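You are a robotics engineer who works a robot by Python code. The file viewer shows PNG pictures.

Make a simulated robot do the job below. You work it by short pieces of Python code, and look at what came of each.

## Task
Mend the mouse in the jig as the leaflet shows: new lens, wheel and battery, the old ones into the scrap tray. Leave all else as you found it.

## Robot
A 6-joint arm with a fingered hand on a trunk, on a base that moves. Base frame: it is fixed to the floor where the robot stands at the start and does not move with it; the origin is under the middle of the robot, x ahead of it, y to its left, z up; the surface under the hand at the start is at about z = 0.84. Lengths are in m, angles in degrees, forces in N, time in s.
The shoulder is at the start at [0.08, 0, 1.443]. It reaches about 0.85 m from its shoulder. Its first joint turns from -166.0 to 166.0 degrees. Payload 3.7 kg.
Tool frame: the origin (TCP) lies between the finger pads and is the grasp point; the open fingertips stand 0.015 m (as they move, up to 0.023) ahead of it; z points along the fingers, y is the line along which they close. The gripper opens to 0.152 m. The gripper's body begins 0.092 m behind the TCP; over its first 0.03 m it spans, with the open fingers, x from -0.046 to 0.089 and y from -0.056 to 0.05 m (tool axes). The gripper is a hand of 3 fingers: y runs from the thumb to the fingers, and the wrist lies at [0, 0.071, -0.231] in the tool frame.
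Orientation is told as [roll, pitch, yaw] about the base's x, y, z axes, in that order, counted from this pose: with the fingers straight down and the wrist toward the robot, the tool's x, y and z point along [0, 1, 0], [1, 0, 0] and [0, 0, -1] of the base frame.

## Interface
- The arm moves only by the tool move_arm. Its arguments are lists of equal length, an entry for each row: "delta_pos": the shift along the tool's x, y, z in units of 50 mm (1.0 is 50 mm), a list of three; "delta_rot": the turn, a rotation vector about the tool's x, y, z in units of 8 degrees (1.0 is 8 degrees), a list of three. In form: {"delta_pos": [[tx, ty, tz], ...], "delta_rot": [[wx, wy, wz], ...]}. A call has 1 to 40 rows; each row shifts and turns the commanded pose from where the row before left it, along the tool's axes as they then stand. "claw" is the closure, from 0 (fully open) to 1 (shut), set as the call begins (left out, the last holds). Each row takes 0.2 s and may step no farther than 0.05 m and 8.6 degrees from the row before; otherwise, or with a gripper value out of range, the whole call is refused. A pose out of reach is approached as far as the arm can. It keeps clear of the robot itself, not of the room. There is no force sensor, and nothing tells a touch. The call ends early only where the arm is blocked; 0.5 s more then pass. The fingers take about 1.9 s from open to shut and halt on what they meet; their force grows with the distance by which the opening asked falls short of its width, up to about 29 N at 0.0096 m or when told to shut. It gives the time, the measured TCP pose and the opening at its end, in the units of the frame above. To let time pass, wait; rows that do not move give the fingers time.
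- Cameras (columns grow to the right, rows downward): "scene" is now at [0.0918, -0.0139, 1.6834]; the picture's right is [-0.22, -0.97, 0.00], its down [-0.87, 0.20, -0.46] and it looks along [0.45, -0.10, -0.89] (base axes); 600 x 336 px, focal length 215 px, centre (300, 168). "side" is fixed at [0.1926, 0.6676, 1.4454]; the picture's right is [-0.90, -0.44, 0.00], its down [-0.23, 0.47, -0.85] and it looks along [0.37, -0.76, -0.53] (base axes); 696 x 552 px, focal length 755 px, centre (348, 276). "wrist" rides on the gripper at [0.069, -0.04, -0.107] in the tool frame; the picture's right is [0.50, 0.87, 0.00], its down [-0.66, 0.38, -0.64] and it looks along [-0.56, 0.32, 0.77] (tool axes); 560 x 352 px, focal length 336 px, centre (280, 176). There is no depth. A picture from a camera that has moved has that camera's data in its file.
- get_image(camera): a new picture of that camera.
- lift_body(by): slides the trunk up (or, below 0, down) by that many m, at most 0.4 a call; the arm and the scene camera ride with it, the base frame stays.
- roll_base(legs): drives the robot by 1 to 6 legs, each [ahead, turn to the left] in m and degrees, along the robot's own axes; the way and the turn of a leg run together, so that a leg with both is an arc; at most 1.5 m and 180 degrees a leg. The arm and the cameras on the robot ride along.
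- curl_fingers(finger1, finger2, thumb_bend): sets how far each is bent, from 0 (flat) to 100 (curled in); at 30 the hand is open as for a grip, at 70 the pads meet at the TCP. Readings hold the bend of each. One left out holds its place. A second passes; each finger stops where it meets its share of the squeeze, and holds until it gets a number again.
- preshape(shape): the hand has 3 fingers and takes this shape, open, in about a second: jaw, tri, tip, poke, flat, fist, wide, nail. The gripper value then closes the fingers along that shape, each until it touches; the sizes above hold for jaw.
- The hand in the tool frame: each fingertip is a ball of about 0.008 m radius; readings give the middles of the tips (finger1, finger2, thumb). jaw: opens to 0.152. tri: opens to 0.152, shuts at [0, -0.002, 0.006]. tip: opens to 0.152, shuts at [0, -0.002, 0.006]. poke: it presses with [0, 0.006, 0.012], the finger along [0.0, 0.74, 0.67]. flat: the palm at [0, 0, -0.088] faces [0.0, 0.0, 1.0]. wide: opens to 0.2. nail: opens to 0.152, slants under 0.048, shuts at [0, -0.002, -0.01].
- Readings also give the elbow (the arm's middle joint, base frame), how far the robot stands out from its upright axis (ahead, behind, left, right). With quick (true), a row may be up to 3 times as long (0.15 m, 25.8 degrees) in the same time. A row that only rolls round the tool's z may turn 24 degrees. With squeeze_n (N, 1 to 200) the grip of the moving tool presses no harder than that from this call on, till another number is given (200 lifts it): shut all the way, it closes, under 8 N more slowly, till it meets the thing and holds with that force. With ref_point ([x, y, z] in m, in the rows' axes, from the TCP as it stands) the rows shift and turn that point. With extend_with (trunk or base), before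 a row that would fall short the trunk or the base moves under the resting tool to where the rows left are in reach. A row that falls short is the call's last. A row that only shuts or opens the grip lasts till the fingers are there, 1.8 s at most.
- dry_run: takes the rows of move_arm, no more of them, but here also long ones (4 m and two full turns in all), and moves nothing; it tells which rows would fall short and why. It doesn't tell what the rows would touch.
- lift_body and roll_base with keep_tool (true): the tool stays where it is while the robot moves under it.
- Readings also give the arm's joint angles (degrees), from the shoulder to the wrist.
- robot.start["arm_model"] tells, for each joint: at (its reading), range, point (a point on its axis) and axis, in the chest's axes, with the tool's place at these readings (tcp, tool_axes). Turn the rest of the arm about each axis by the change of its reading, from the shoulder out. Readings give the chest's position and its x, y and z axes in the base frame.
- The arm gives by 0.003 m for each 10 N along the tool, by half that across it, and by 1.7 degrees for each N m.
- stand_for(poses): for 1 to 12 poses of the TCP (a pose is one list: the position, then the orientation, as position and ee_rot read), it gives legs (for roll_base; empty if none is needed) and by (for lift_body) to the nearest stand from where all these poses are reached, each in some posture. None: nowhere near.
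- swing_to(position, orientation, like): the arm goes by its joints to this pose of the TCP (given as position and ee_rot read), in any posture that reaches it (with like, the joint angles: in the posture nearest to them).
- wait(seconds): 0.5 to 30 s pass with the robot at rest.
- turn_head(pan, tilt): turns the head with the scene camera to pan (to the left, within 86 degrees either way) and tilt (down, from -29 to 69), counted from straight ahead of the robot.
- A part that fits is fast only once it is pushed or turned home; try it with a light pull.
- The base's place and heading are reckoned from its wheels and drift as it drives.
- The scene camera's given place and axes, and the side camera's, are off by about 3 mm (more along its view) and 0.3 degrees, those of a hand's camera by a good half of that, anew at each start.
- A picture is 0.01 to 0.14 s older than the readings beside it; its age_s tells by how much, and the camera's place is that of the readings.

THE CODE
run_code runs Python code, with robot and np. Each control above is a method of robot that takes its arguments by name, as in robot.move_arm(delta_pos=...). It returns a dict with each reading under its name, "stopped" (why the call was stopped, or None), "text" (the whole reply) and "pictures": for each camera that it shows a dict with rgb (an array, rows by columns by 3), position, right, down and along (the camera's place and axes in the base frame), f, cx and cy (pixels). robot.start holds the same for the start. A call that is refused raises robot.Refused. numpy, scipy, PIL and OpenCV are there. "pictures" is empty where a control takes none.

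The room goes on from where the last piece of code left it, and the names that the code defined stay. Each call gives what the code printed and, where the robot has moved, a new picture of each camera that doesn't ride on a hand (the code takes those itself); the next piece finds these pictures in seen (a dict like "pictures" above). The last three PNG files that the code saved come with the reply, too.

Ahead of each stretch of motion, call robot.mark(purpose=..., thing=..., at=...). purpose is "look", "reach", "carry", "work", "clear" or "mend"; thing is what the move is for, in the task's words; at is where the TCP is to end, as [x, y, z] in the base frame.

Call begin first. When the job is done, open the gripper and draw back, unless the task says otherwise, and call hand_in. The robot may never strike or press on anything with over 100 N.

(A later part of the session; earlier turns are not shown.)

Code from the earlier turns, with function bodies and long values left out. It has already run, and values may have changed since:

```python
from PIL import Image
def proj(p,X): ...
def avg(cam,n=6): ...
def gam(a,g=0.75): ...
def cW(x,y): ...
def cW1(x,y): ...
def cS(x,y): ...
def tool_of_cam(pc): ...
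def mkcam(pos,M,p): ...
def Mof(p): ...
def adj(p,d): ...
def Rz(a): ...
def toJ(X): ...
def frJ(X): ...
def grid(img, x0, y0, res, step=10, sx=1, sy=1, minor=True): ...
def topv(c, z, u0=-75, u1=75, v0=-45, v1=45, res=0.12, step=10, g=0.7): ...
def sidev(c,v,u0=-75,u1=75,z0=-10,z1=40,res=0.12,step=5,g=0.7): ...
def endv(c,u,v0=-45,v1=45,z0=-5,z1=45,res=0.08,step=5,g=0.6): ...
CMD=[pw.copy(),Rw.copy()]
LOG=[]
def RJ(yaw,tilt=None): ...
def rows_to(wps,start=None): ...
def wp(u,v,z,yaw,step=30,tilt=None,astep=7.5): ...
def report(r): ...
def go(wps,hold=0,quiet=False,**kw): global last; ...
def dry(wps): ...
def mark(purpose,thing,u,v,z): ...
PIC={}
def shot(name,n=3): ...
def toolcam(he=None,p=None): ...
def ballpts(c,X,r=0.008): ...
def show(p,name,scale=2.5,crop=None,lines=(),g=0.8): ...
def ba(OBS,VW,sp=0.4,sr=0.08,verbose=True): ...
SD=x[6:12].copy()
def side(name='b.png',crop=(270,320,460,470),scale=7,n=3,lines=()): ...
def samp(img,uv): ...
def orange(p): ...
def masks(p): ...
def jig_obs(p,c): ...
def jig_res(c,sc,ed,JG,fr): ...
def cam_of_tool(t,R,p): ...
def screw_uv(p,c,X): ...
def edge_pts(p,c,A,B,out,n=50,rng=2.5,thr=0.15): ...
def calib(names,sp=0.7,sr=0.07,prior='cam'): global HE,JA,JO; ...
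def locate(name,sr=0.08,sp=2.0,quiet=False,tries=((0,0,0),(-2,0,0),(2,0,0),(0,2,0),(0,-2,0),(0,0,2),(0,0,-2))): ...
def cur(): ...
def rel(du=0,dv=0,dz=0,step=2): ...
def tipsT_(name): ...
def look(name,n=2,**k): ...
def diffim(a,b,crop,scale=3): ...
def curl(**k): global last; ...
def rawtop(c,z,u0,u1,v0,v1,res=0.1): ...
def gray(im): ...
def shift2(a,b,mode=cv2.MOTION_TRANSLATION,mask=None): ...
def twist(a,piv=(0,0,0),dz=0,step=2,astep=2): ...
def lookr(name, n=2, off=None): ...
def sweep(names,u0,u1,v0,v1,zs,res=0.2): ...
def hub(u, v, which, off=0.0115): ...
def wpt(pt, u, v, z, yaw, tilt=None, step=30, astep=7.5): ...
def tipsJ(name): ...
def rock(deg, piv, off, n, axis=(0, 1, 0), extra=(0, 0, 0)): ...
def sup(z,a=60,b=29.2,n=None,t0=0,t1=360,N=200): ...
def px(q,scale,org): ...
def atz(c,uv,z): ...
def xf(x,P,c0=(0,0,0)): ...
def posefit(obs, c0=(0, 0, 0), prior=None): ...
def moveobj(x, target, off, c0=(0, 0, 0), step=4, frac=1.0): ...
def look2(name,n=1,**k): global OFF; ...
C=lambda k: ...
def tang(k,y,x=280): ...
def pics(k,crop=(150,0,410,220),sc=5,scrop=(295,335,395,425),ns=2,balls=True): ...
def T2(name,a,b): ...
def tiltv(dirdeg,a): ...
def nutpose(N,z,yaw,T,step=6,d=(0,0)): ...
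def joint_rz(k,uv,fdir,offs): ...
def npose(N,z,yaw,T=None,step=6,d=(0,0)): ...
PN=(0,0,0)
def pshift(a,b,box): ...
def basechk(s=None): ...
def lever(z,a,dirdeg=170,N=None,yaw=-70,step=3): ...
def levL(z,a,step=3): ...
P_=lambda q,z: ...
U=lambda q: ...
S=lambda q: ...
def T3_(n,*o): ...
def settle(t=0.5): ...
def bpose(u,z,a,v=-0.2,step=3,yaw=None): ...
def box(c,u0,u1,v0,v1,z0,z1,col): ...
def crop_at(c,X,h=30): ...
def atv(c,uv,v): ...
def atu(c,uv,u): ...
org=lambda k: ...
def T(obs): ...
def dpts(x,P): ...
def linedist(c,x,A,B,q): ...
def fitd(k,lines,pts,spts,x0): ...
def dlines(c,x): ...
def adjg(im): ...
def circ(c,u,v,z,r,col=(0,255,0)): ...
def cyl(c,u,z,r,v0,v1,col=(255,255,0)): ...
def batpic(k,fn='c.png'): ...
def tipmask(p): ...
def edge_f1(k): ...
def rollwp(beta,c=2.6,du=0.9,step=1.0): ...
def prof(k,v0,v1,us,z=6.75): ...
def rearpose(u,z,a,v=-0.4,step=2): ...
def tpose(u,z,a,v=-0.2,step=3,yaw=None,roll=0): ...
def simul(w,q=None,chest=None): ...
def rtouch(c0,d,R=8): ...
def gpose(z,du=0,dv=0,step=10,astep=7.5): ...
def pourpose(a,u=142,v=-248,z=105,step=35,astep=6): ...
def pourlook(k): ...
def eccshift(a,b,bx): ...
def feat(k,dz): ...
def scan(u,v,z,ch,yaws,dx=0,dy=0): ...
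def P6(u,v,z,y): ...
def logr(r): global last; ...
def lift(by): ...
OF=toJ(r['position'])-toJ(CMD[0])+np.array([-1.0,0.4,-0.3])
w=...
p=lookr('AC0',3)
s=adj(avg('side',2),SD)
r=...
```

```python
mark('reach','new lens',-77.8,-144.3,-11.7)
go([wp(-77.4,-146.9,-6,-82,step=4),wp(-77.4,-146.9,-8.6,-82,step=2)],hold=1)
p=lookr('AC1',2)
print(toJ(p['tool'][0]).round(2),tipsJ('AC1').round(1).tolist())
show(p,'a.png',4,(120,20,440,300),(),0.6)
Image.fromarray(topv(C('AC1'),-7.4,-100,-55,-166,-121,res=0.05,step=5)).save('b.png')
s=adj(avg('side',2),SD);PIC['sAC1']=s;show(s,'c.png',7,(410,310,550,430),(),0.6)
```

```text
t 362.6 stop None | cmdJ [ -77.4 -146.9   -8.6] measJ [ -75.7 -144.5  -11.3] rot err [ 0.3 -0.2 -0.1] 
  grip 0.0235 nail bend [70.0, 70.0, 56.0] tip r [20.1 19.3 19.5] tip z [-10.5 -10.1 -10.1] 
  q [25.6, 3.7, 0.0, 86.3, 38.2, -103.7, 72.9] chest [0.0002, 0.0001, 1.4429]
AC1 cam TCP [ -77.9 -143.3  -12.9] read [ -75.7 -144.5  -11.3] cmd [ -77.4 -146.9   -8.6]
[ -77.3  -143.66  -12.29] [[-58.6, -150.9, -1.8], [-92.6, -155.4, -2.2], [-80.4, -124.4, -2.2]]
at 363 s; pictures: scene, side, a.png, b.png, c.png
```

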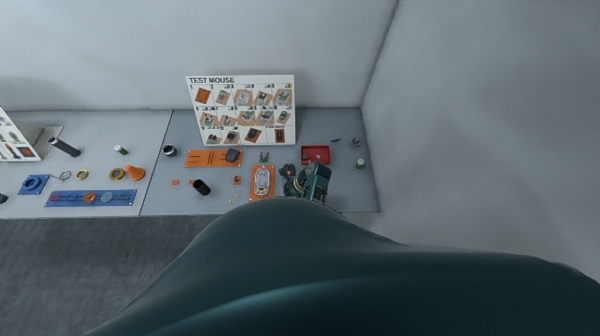

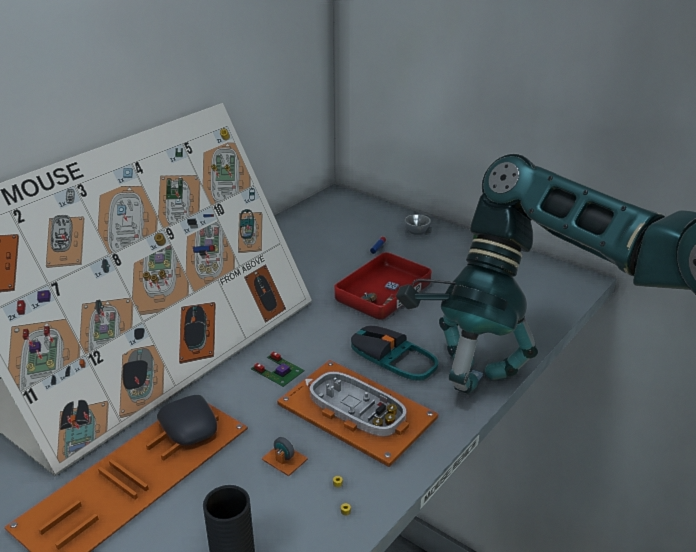

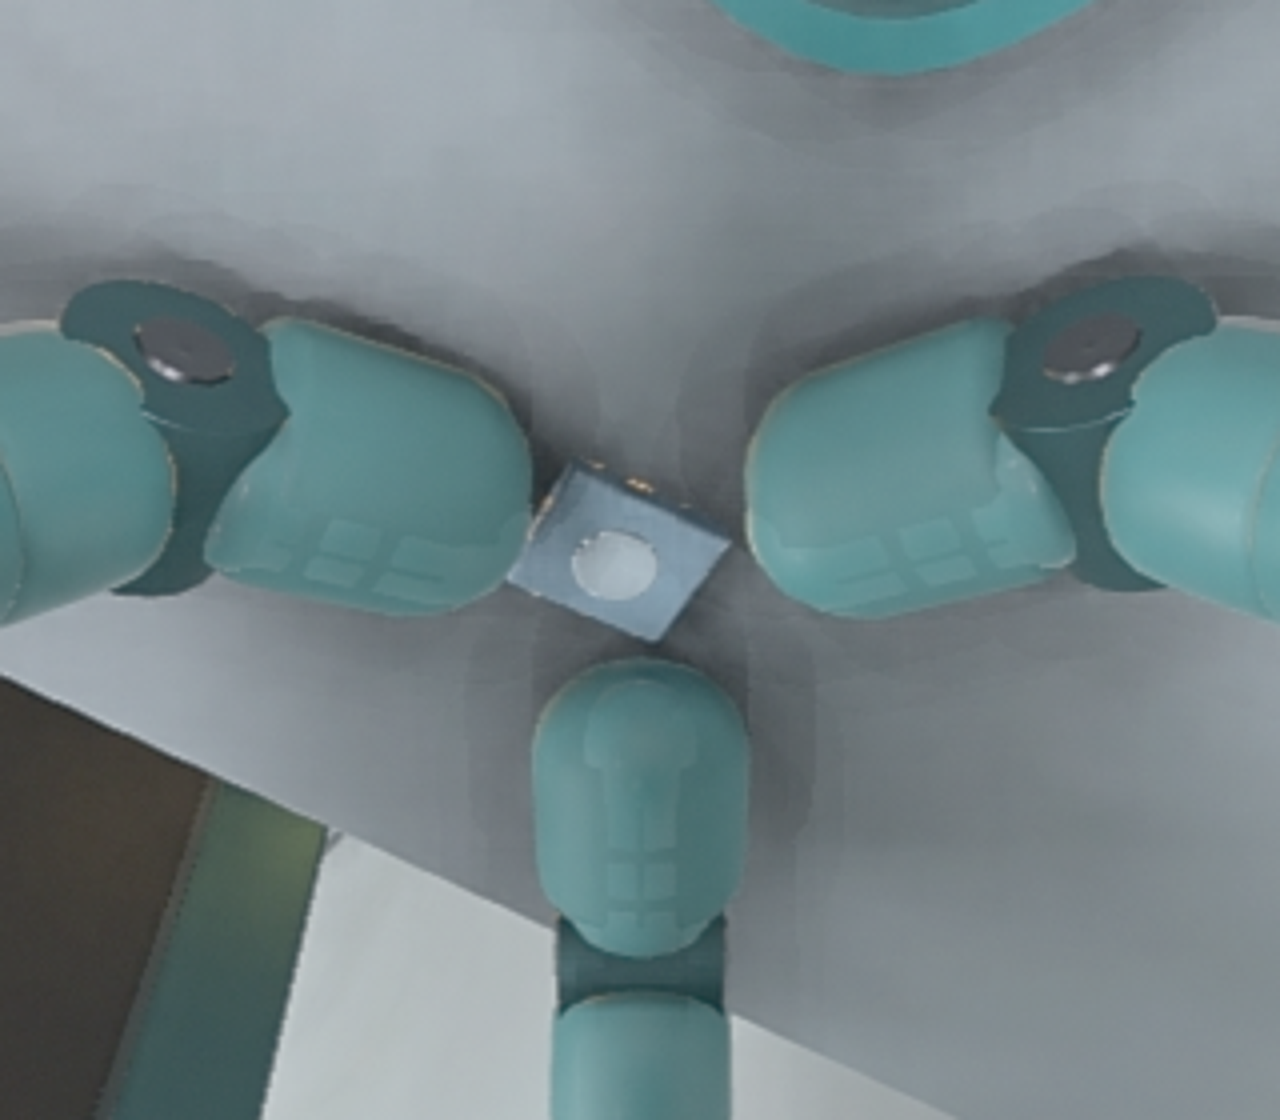

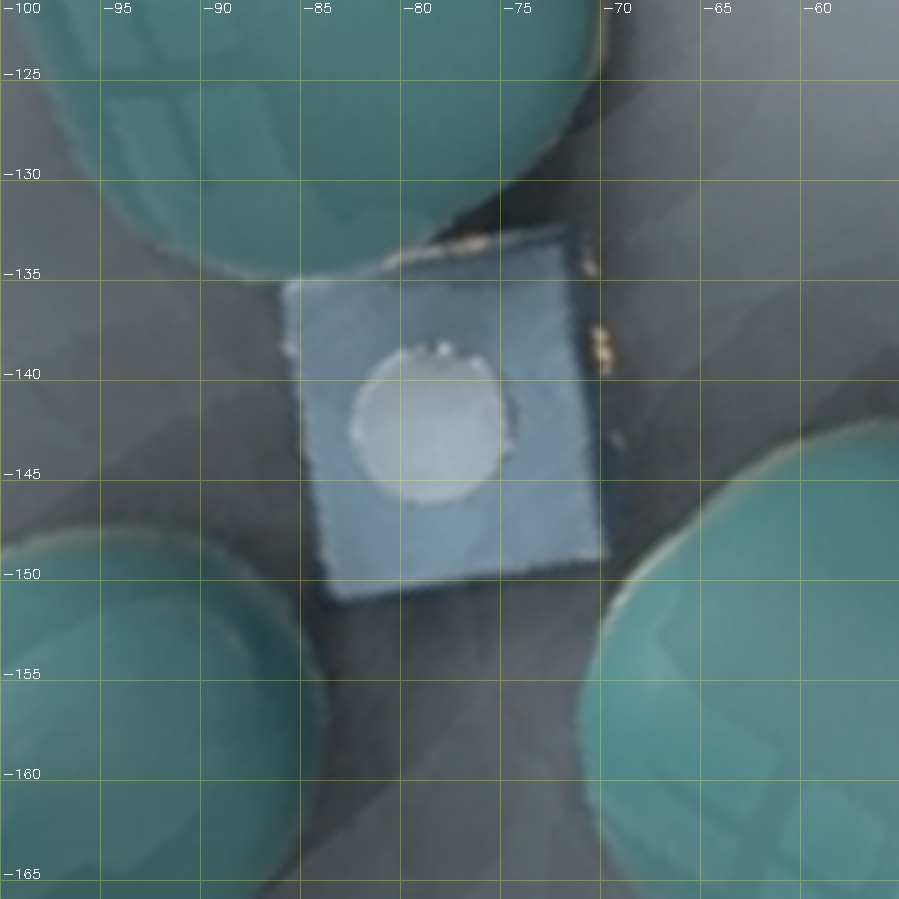

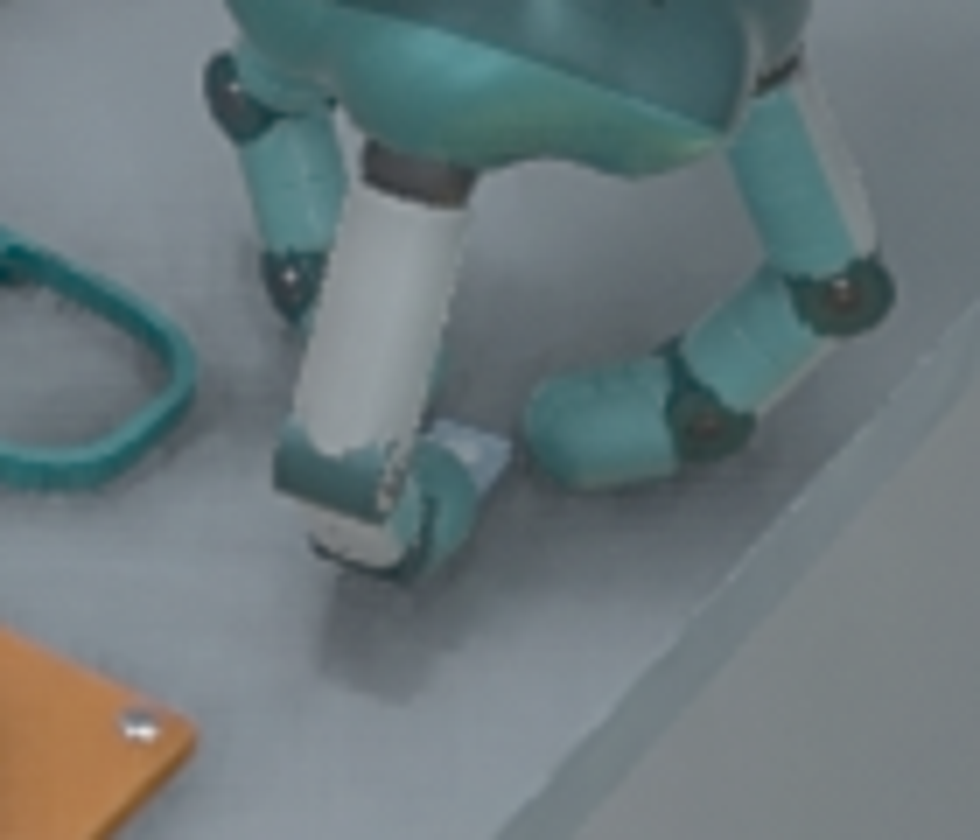

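```python
LB=(252,132,300,180)
go([wp(-77.4,-146.9,-9.6,-82,step=2)],hold=1)
p=lookr('AC2',3)
print(eccshift(PIC['AC1'],PIC['AC2'],(258,145,292,176)),eccshift(PIC['AC1'],PIC['AC2'],(300,8,390,45)))
for nm,bx in dict(th=(200,100,255,170),f1=(304,100,360,170),f2=(255,182,305,220)).items(): print(nm,eccshift(PIC['AC1'],PIC['AC2'],bx))
c=C('AC1');print(proj(c,frJ([-78,-142,-7.4])),proj(c,frJ([-78,-142,-6.4])))
```

```text
t 363.1 stop None | cmdJ [ -77.4 -146.9   -9.6] measJ [ -76.7 -144.3  -10.1] rot err [ 0.3 -0.3 -0.1] 
  grip 0.0235 nail bend [70.0, 70.0, 56.0] tip r [20.1 19.3 19.5] tip z [-10.5 -10.1 -10.1] 
  q [25.6, 3.8, 0.0, 86.1, 38.2, -103.6, 72.8] chest [-0.0001, 0.0003, 1.4429]
AC2 cam TCP [ -77.9 -143.4  -13.5] read [ -76.7 -144.3  -10.1] cmd [ -77.4 -146.9   -9.6]
(0.0, 0.9) (0.1, 0.6)
th (-0.1, 0.3)
f1 (0.0, 0.1)
f2 (0.0, 0.3)
[273.9578 160.6596] [273.9236 162.335 ]
at 363 s; pictures: scene, side
```

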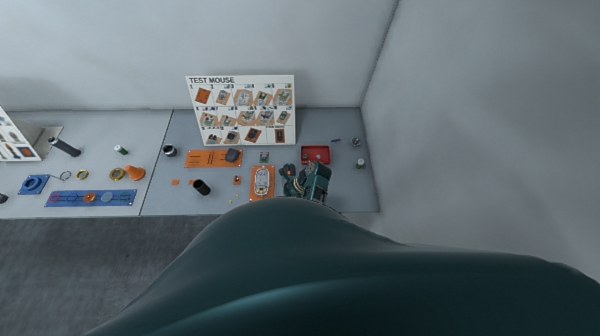

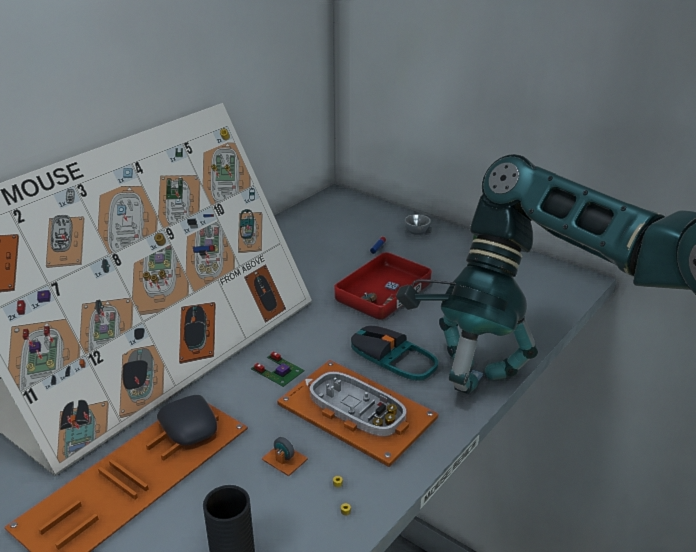

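```python
mark('reach','new lens',-77.8,-144.3,-12)
go([],hold=1,claw=1.0,squeeze_n=5)
p=lookr('AC3',2)
show(p,'a.png',6,(190,80,370,240),(),0.6)
s=adj(avg('side',2),SD);PIC['sAC3']=s;show(s,'c.png',9,(430,330,540,410),(),0.6)
```

```text
t 363.8 stop None | cmdJ [ -77.4 -146.9   -9.6] measJ [ -75.5 -144.    -9.9] rot err [ 0.3 -0.3 -0.1] 
  grip 0.0124 nail bend [72.0, 72.0, 59.0] tip r [15.2 15.9 14.5] tip z [ -8.6  -9.2 -10. ] 
  q [25.6, 3.7, 0.0, 86.2, 38.2, -103.7, 72.8] chest [-0.0012, 0.0005, 1.4423]
AC3 cam TCP [ -77.8 -143.4  -12.5] read [ -75.5 -144.    -9.9] cmd [ -77.4 -146.9   -9.6]
at 364 s; pictures: scene, side, a.png, c.png
```

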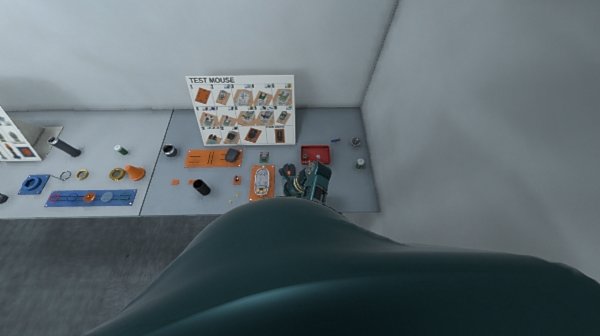

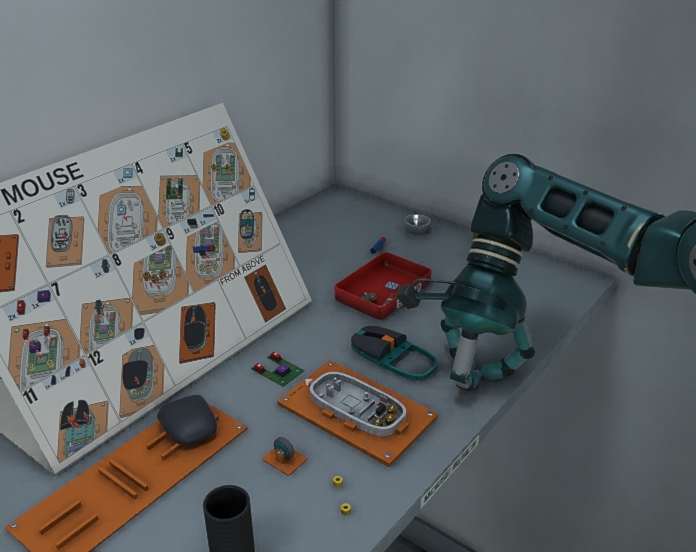

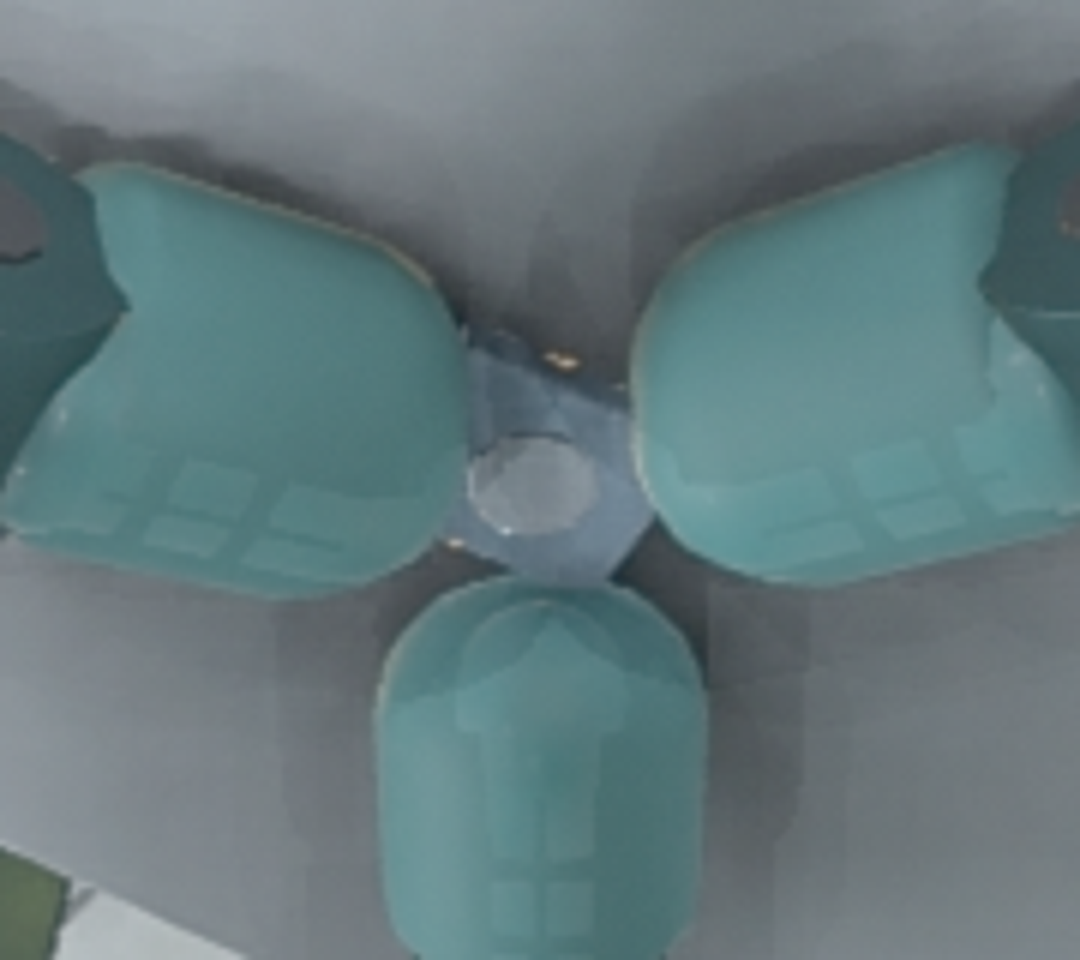

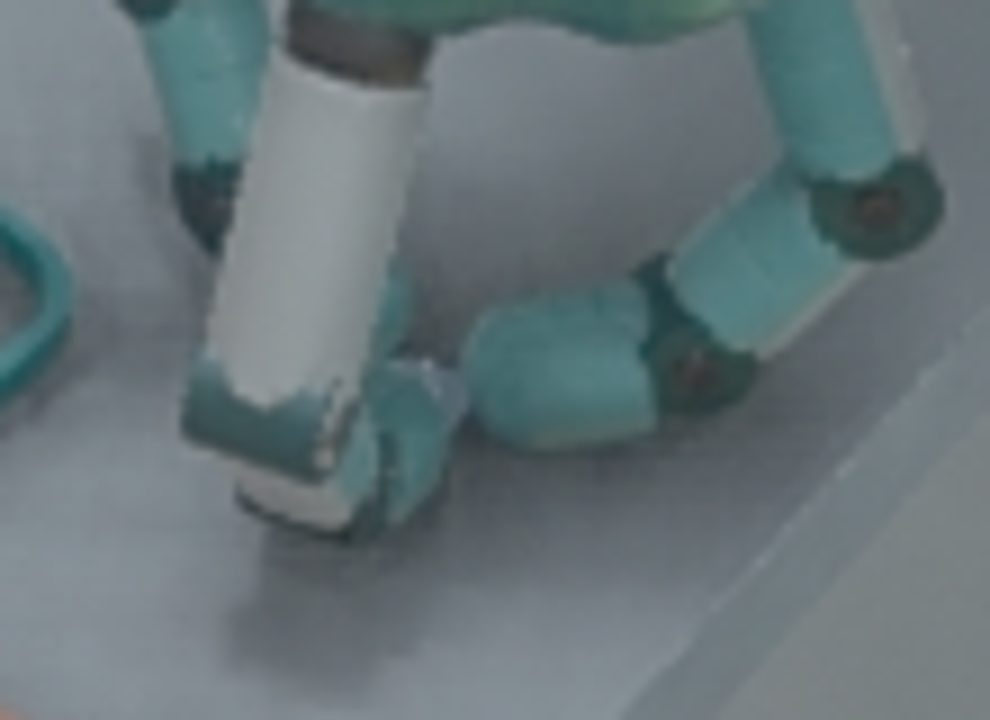

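```python
mark('carry','new lens',9.5,0.5,8)
go([wp(-77.4,-146.9,-3.5,-82,step=4)],hold=1)
p=lookr('AC4',2)
show(p,'a.png',6,(190,80,370,240),(),0.6)
s=adj(avg('side',2),SD);PIC['sAC4']=s;show(s,'c.png',9,(430,330,540,410),(),0.6)
DB=(264,148,294,174)
print(eccshift(PIC['AC3'],PIC['AC4'],DB))
```

```text
t 364.7 stop None | cmdJ [ -77.4 -146.9   -3.5] measJ [ -77.  -145.1   -7.3] rot err [ 0.3 -0.2 -0.1] 
  grip 0.0154 nail bend [72.0, 72.0, 59.0] tip r [16.1 15.3 14.9] tip z [ -9.5  -9.9 -11.7] 
  q [25.7, 3.6, 0.0, 87.5, 38.4, -104.6, 73.6] chest [-0.0007, 0.0003, 1.4421]
AC4 cam TCP [ -77.2 -143.4   -7.1] read [ -77.  -145.1   -7.3] cmd [ -77.4 -146.9   -3.5]
(-0.8, 1.0)
at 365 s; pictures: scene, side, a.png, c.png
```

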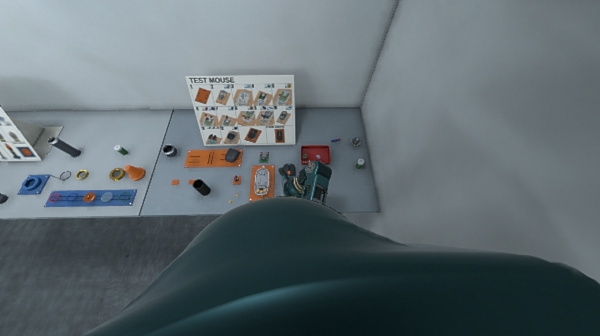

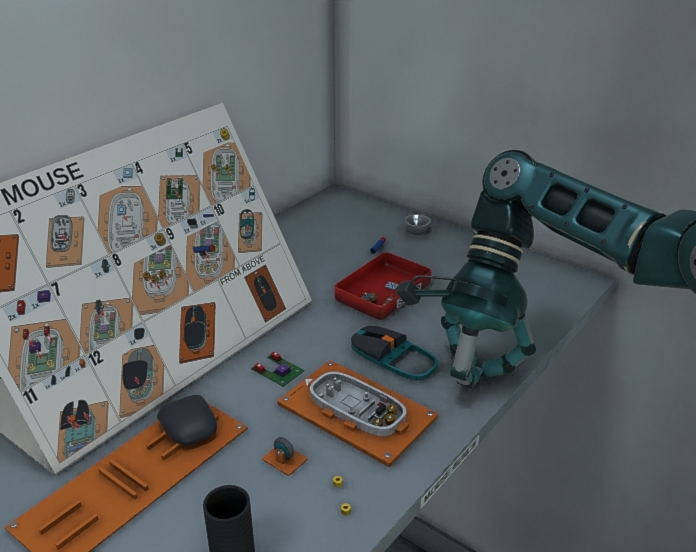

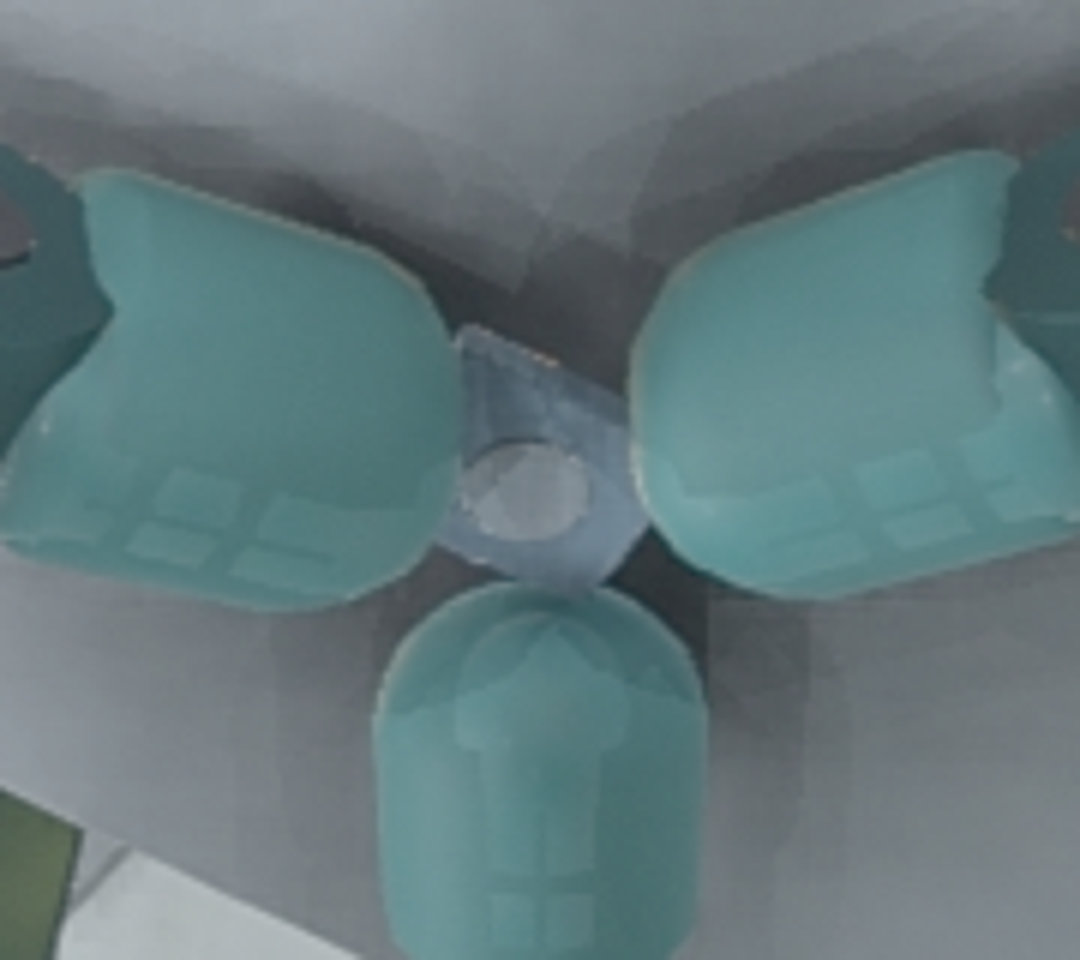

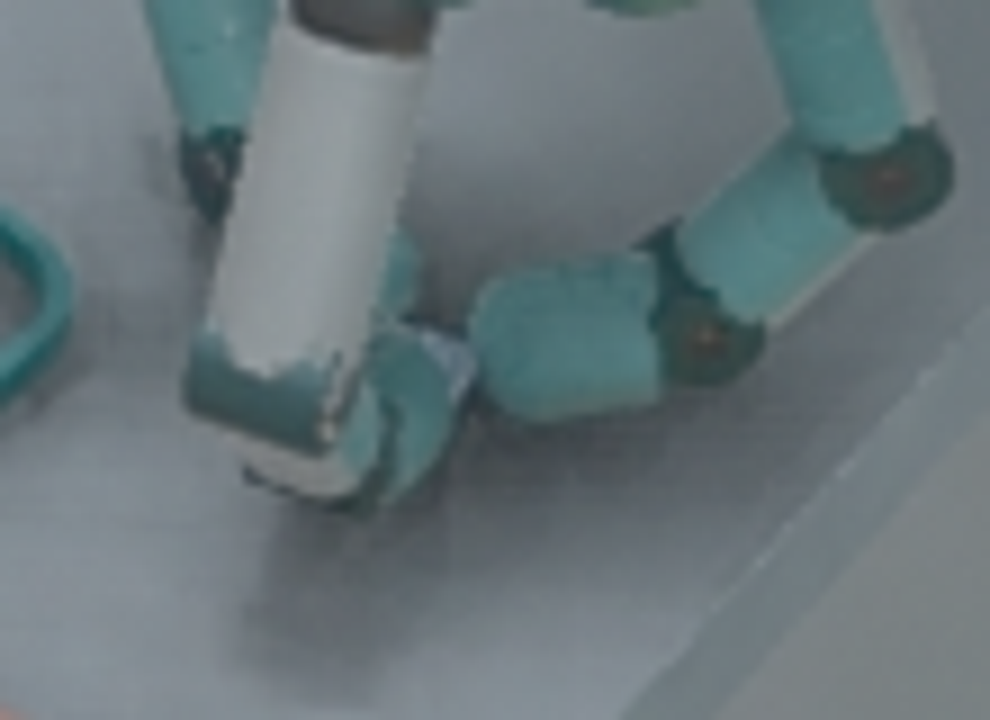

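```python
p=lookr('AC5',4)
print(eccshift(PIC['AC4'],PIC['AC5'],DB))
a=show(PIC['AC2'],None,11,(245,125,315,190),(),0.6);b=show(PIC['AC3'],None,11,(245,125,315,190),(),0.6);c=show(PIC['AC5'],None,11,(245,125,315,190),(),0.6)
Image.fromarray(np.hstack([b,c])).save('a.png');Image.fromarray(a).save('b.png')
OF=np.array([0.2,3.2,-3.2])
w=[wp(-70-OF[0],-130-OF[1],22-OF[2],-80,step=15),wp(-10-OF[0],-30-OF[1],26-OF[2],-45,step=30,astep=7),wp(9.5-OF[0],0.5-OF[1],20-OF[2],-22,step=15,astep=7),wp(9.5-OF[0],0.5-OF[1],14.5-OF[2],-3,step=15,astep=6)]
dry(w);simul(w)
```

```text
AC5 cam TCP [ -77.2 -143.4   -7.1] read [ -77.  -145.1   -7.3] cmd [ -77.4 -146.9   -3.5]
(0.0, 0.0)
16 rows: every row is in reach
fingertips at the last pose, as now bent (base frame): [[0.498, 0.067, 0.875], [0.492, 0.042, 0.875], [0.473, 0.061, 0.876]]
[ -75. -142.    6.] tilt 0 [  25.    4.   90.   39. -107.   75.] e0.00 elbow [-321. -152.  254.] wrist [ -64. -212.  237.]
[ -73. -138.   16.] tilt 0 [  24.    4.   92.   39. -108.   77.] e0.00 elbow [-319. -152.  254.] wrist [ -61. -208.  246.]
[ -70. -133.   25.] tilt 0 [  23.    5.   93.   39. -110.   79.] e0.00 elbow [-317. -151.  255.] wrist [ -58. -203.  256.]
[ -58. -113.   26.] tilt 0 [  19.    7.   90.   39. -111.   76.] e0.00 elbow [-300. -149.  258.] wrist [ -38. -181.  257.]
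[-46. -93.  27.] tilt 0 [  15.   10.   86.   38. -112.   73.] e0.00 elbow [-281. -144.  263.] wrist [ -17. -158.  257.]
[-34. -73.  28.] tilt 0 [  11.   14.   81.   37. -113.   69.] e0.00 elbow [-262. -137.  269.] wrist [   2. -134.  258.]
[-22. -53.  28.] tilt 0 [   7.   18.   76.   36. -114.   65.] e0.00 elbow [-241. -129.  277.] wrist [  21. -109.  259.]
[-10. -33.  29.] tilt 0 [   4.   22.   70.   34. -114.   61.] e0.00 elbow [-220. -118.  288.] wrist [ 40. -83. 260.]
[ -5. -26.  28.] tilt 0 [   3.   24.   66.   32. -115.   56.] e0.02 elbow [-209. -112.  295.] wrist [ 49. -70. 258.]
[ -0. -18.  26.] tilt 0 [   1.   27.   61.   30. -115.   50.] e0.17 elbow [-196. -105.  303.] wrist [ 59. -56. 255.]
[  4. -10.  25.] tilt 0 [  -1.   29.   56.   27. -115.   45.] e0.18 elbow [-184.  -97.  312.] wrist [ 68. -43. 254.]
[ 9. -3. 23.] tilt 0 [  -2.   32.   51.   24. -115.   40.] e0.02 elbow [-173.  -89.  321.] wrist [ 75. -29. 254.]
[ 9. -3. 22.] tilt 0 [  -3.   33.   48.   22. -115.   35.] e0.18 elbow [-167.  -85.  327.] wrist [ 78. -23. 251.]
[ 9. -3. 20.] tilt 0 [  -3.   35.   45.   19. -115.   30.] e0.26 elbow [-162.  -82.  332.] wrist [ 81. -17. 249.]
[ 9. -3. 19.] tilt 0 [  -4.   36.   42.   16. -115.   25.] e0.29 elbow [-157.  -78.  336.] wrist [ 82. -11. 247.]
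[ 9. -3. 18.] tilt 0 [  -5.   37.   40.   13. -115.   21.] e0.27 elbow [-154.  -74.  340.] wrist [ 83.  -5. 246.]
at 365 s; pictures: scene, side, a.png, b.png
```

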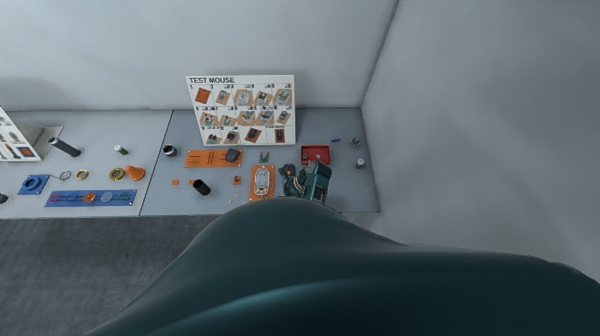

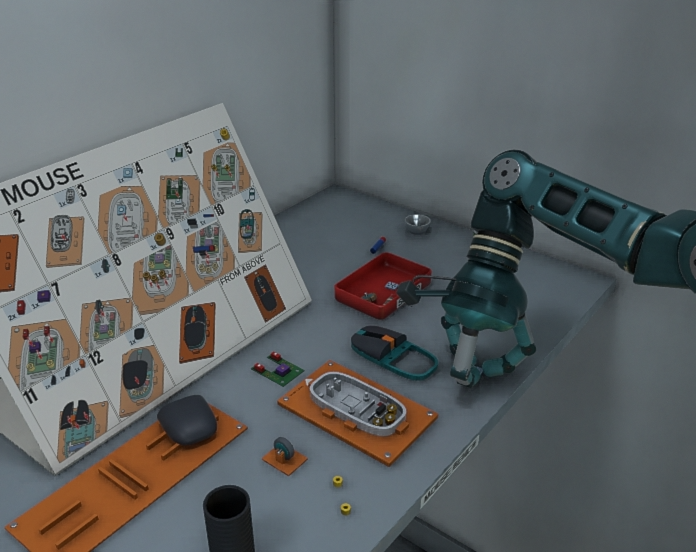

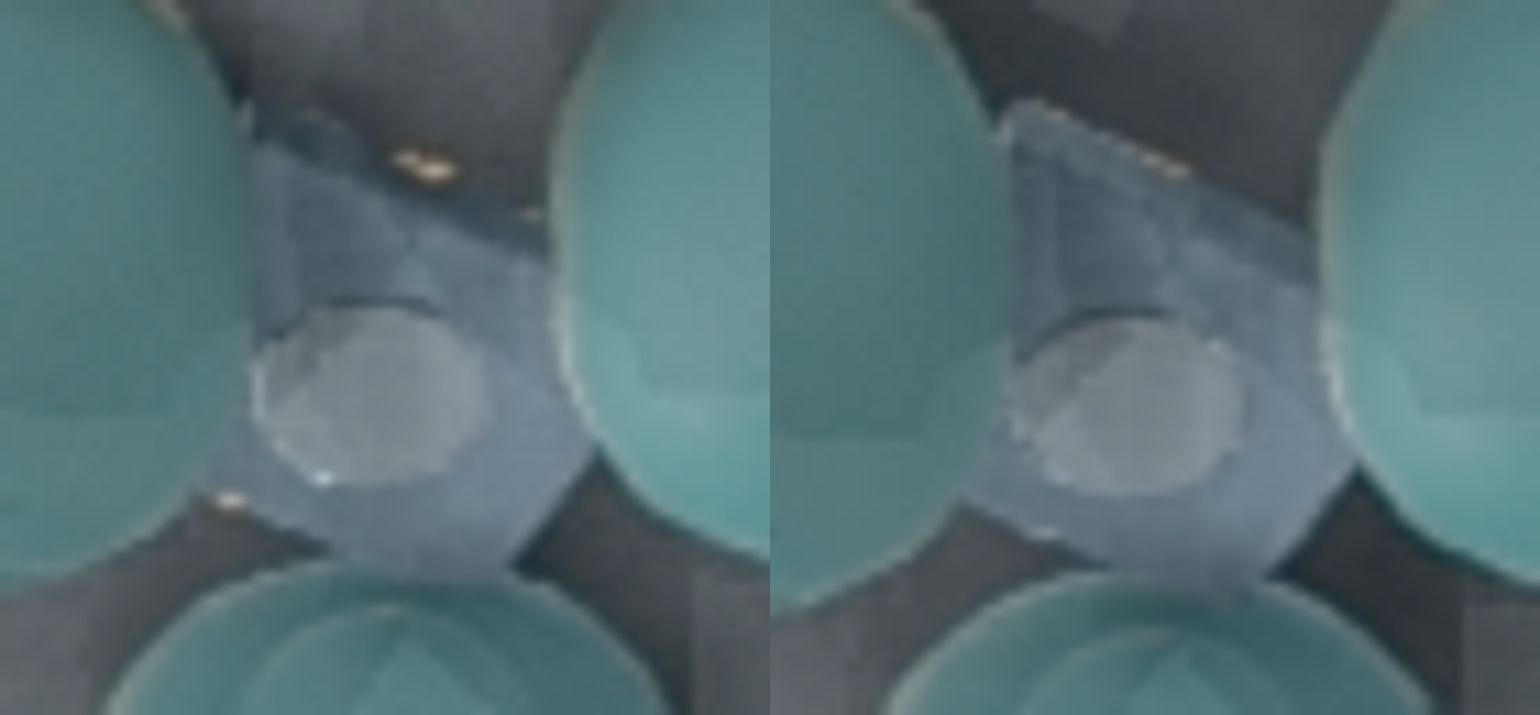

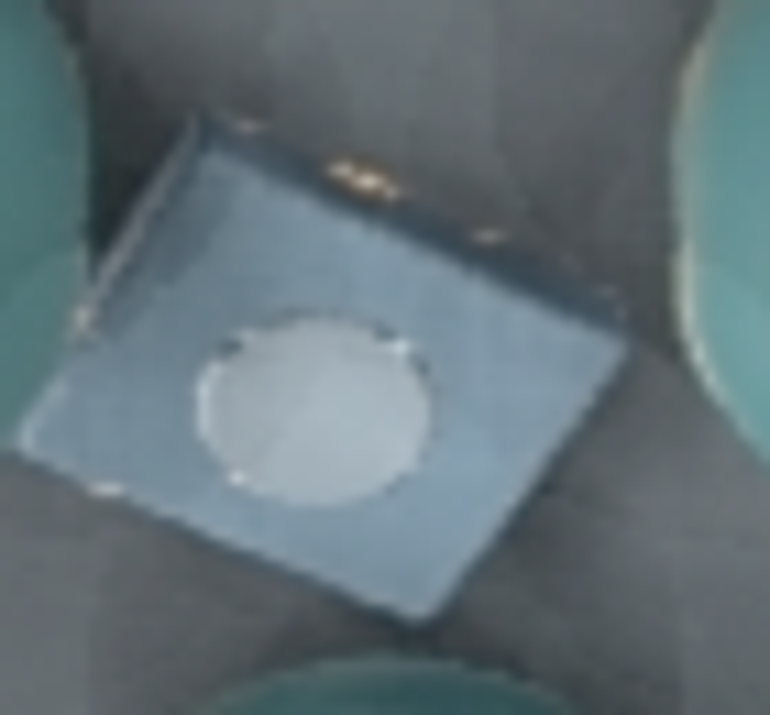

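```python
w=[wp(-70-OF[0],-130-OF[1],22-OF[2],-80,step=12),wp(-10-OF[0],-30-OF[1],25-OF[2],-46,step=26,astep=7),wp(10.5-OF[0],0.5-OF[1],19.5-OF[2],-22,step=12,astep=7),wp(10.5-OF[0],0.5-OF[1],14.0-OF[2],-1,step=15,astep=6)]
go(w,hold=1)
look2('AC6',3)
print(eccshift(PIC['AC5'],PIC['AC6'],DB))
show(PIC['AC6'],'a.png',3,(80,0,480,352),(),0.7)
s=adj(avg('side',2),SD);PIC['sAC6']=s;show(s,'c.png',8,(290,340,430,450),(),0.6)
```

```text
t 368.6 stop None | cmdJ [10.3 -2.7 17.2] measJ [13.  -1.  15.9] rot err [ 0.2 -0.1 -0. ] 
  grip 0.0145 nail bend [72.0, 72.0, 59.0] tip r [16.1 15.3 15.6] tip z [-9.5 -9.9 -9.4] 
  q [-4.9, 36.6, 0.0, 40.2, 12.5, -114.8, 18.8] chest [-0.0007, 0.0003, 1.4422]
AC6 cmd [10.3 -2.7 17.2] true [11.4  -1.18 14.23] true-cmd [ 1.1   1.52 -2.97] rot [ 0.11 -0.03 -0.03] n 1 88 rms 0.34
[[20.2, 12.2, 23.8], [19.5, -14.1, 24.1], [-4.2, -0.8, 23.6]]
[[20.2, 12.2, 23.8], [19.5, -14.1, 24.1], [-4.2, -0.8, 23.6]]
(-0.3, -1.7)
at 369 s; pictures: scene, side, a.png, c.png
```

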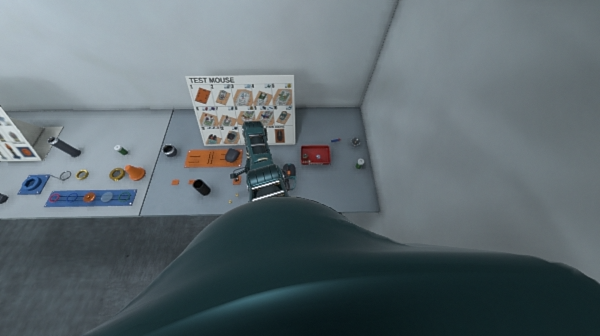

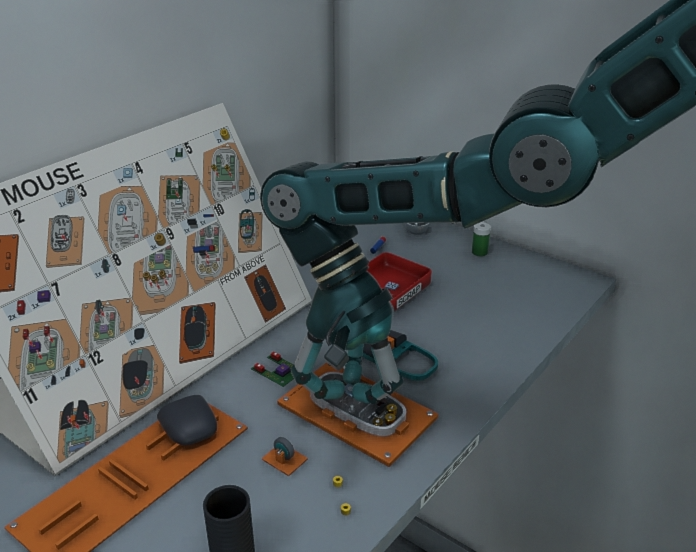

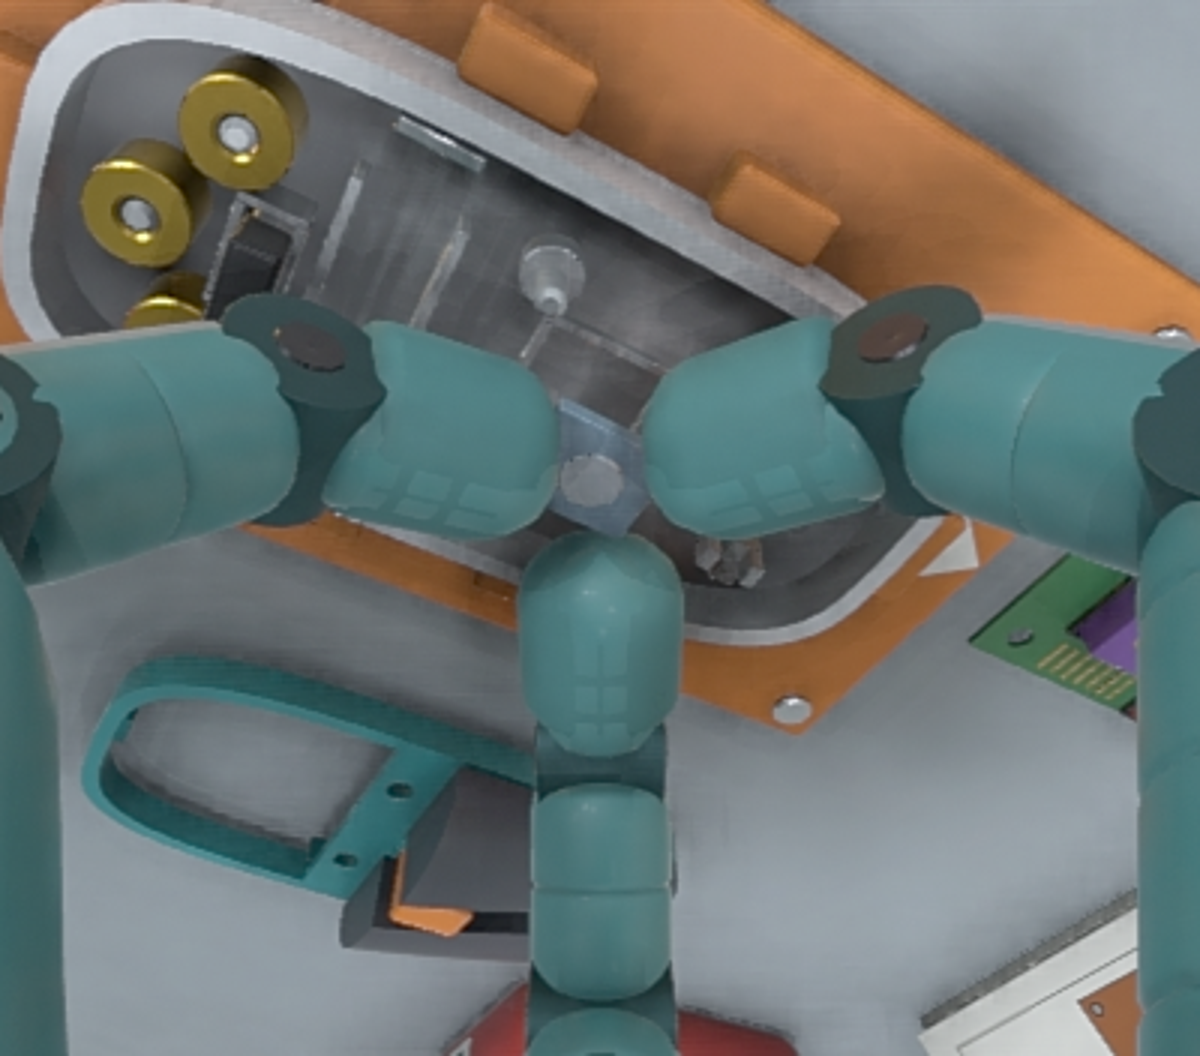

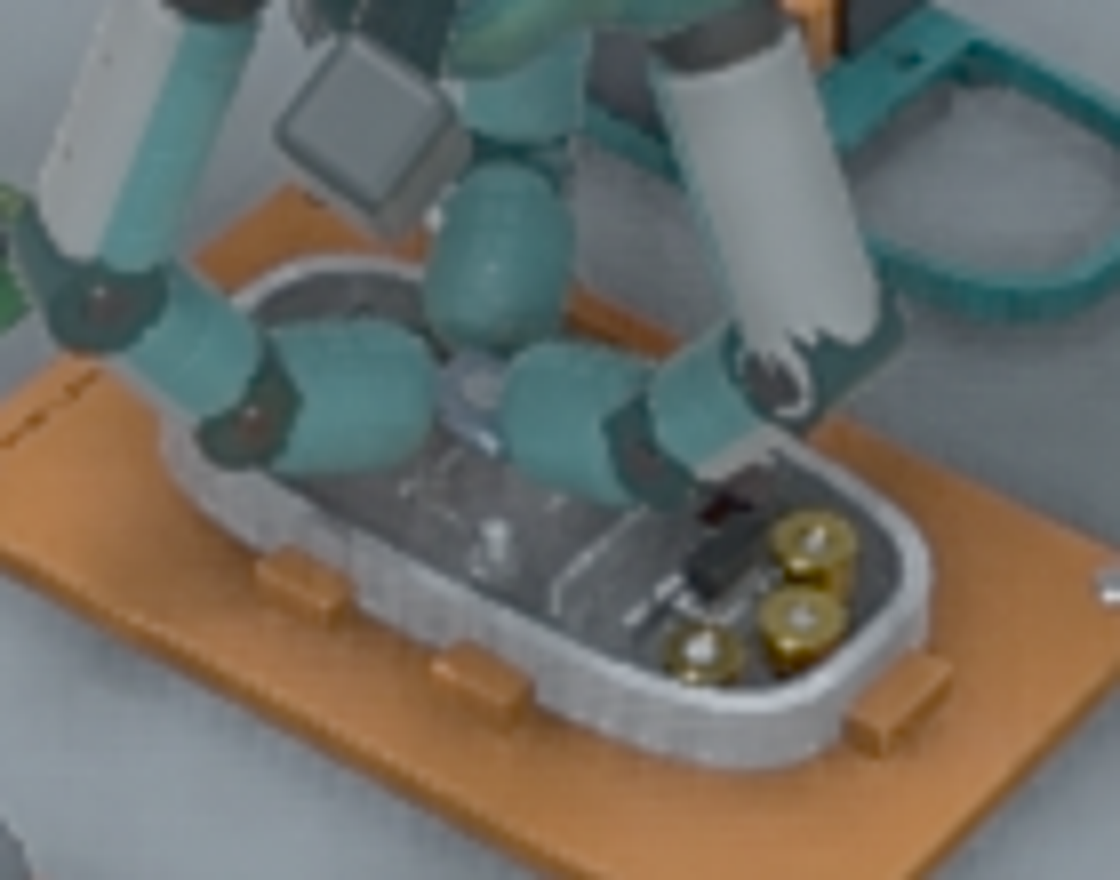

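```python
tz=toJ(PIC['AC6']['tool'][0])[2]
a=topv(C('AC6'),3.2,-10,30,-20,20,res=0.05,step=5,g=0.55)
b=topv(C('AC6'),tz+3.9,-10,30,-20,20,res=0.05,step=5,g=0.55)
Image.fromarray(np.hstack([a,b])).save('a.png')
c=topv(C('AB4'),3.2,-10,30,-20,20,res=0.05,step=5,g=0.7);d=topv(C('AB3'),3.2,-10,30,-20,20,res=0.05,step=5,g=0.7)
Image.fromarray(np.hstack([c,d])).save('b.png')
b=show(PIC['AC5'],None,11,(245,125,315,190),(),0.6);c=show(PIC['AC6'],None,11,(245,125,315,190),(),0.6)
Image.fromarray(np.hstack([b,c])).save('c.png')
for nm,bx in dict(th=(200,100,262,170),f1=(298,100,360,170),f2=(255,182,305,220)).items(): print(nm,eccshift(PIC['AC5'],PIC['AC6'],bx))
```

```text
th (-0.1, -0.9)
f1 (-0.9, 0.3)
f2 (-0.2, -0.2)
at 369 s; pictures: a.png, b.png, c.png
```

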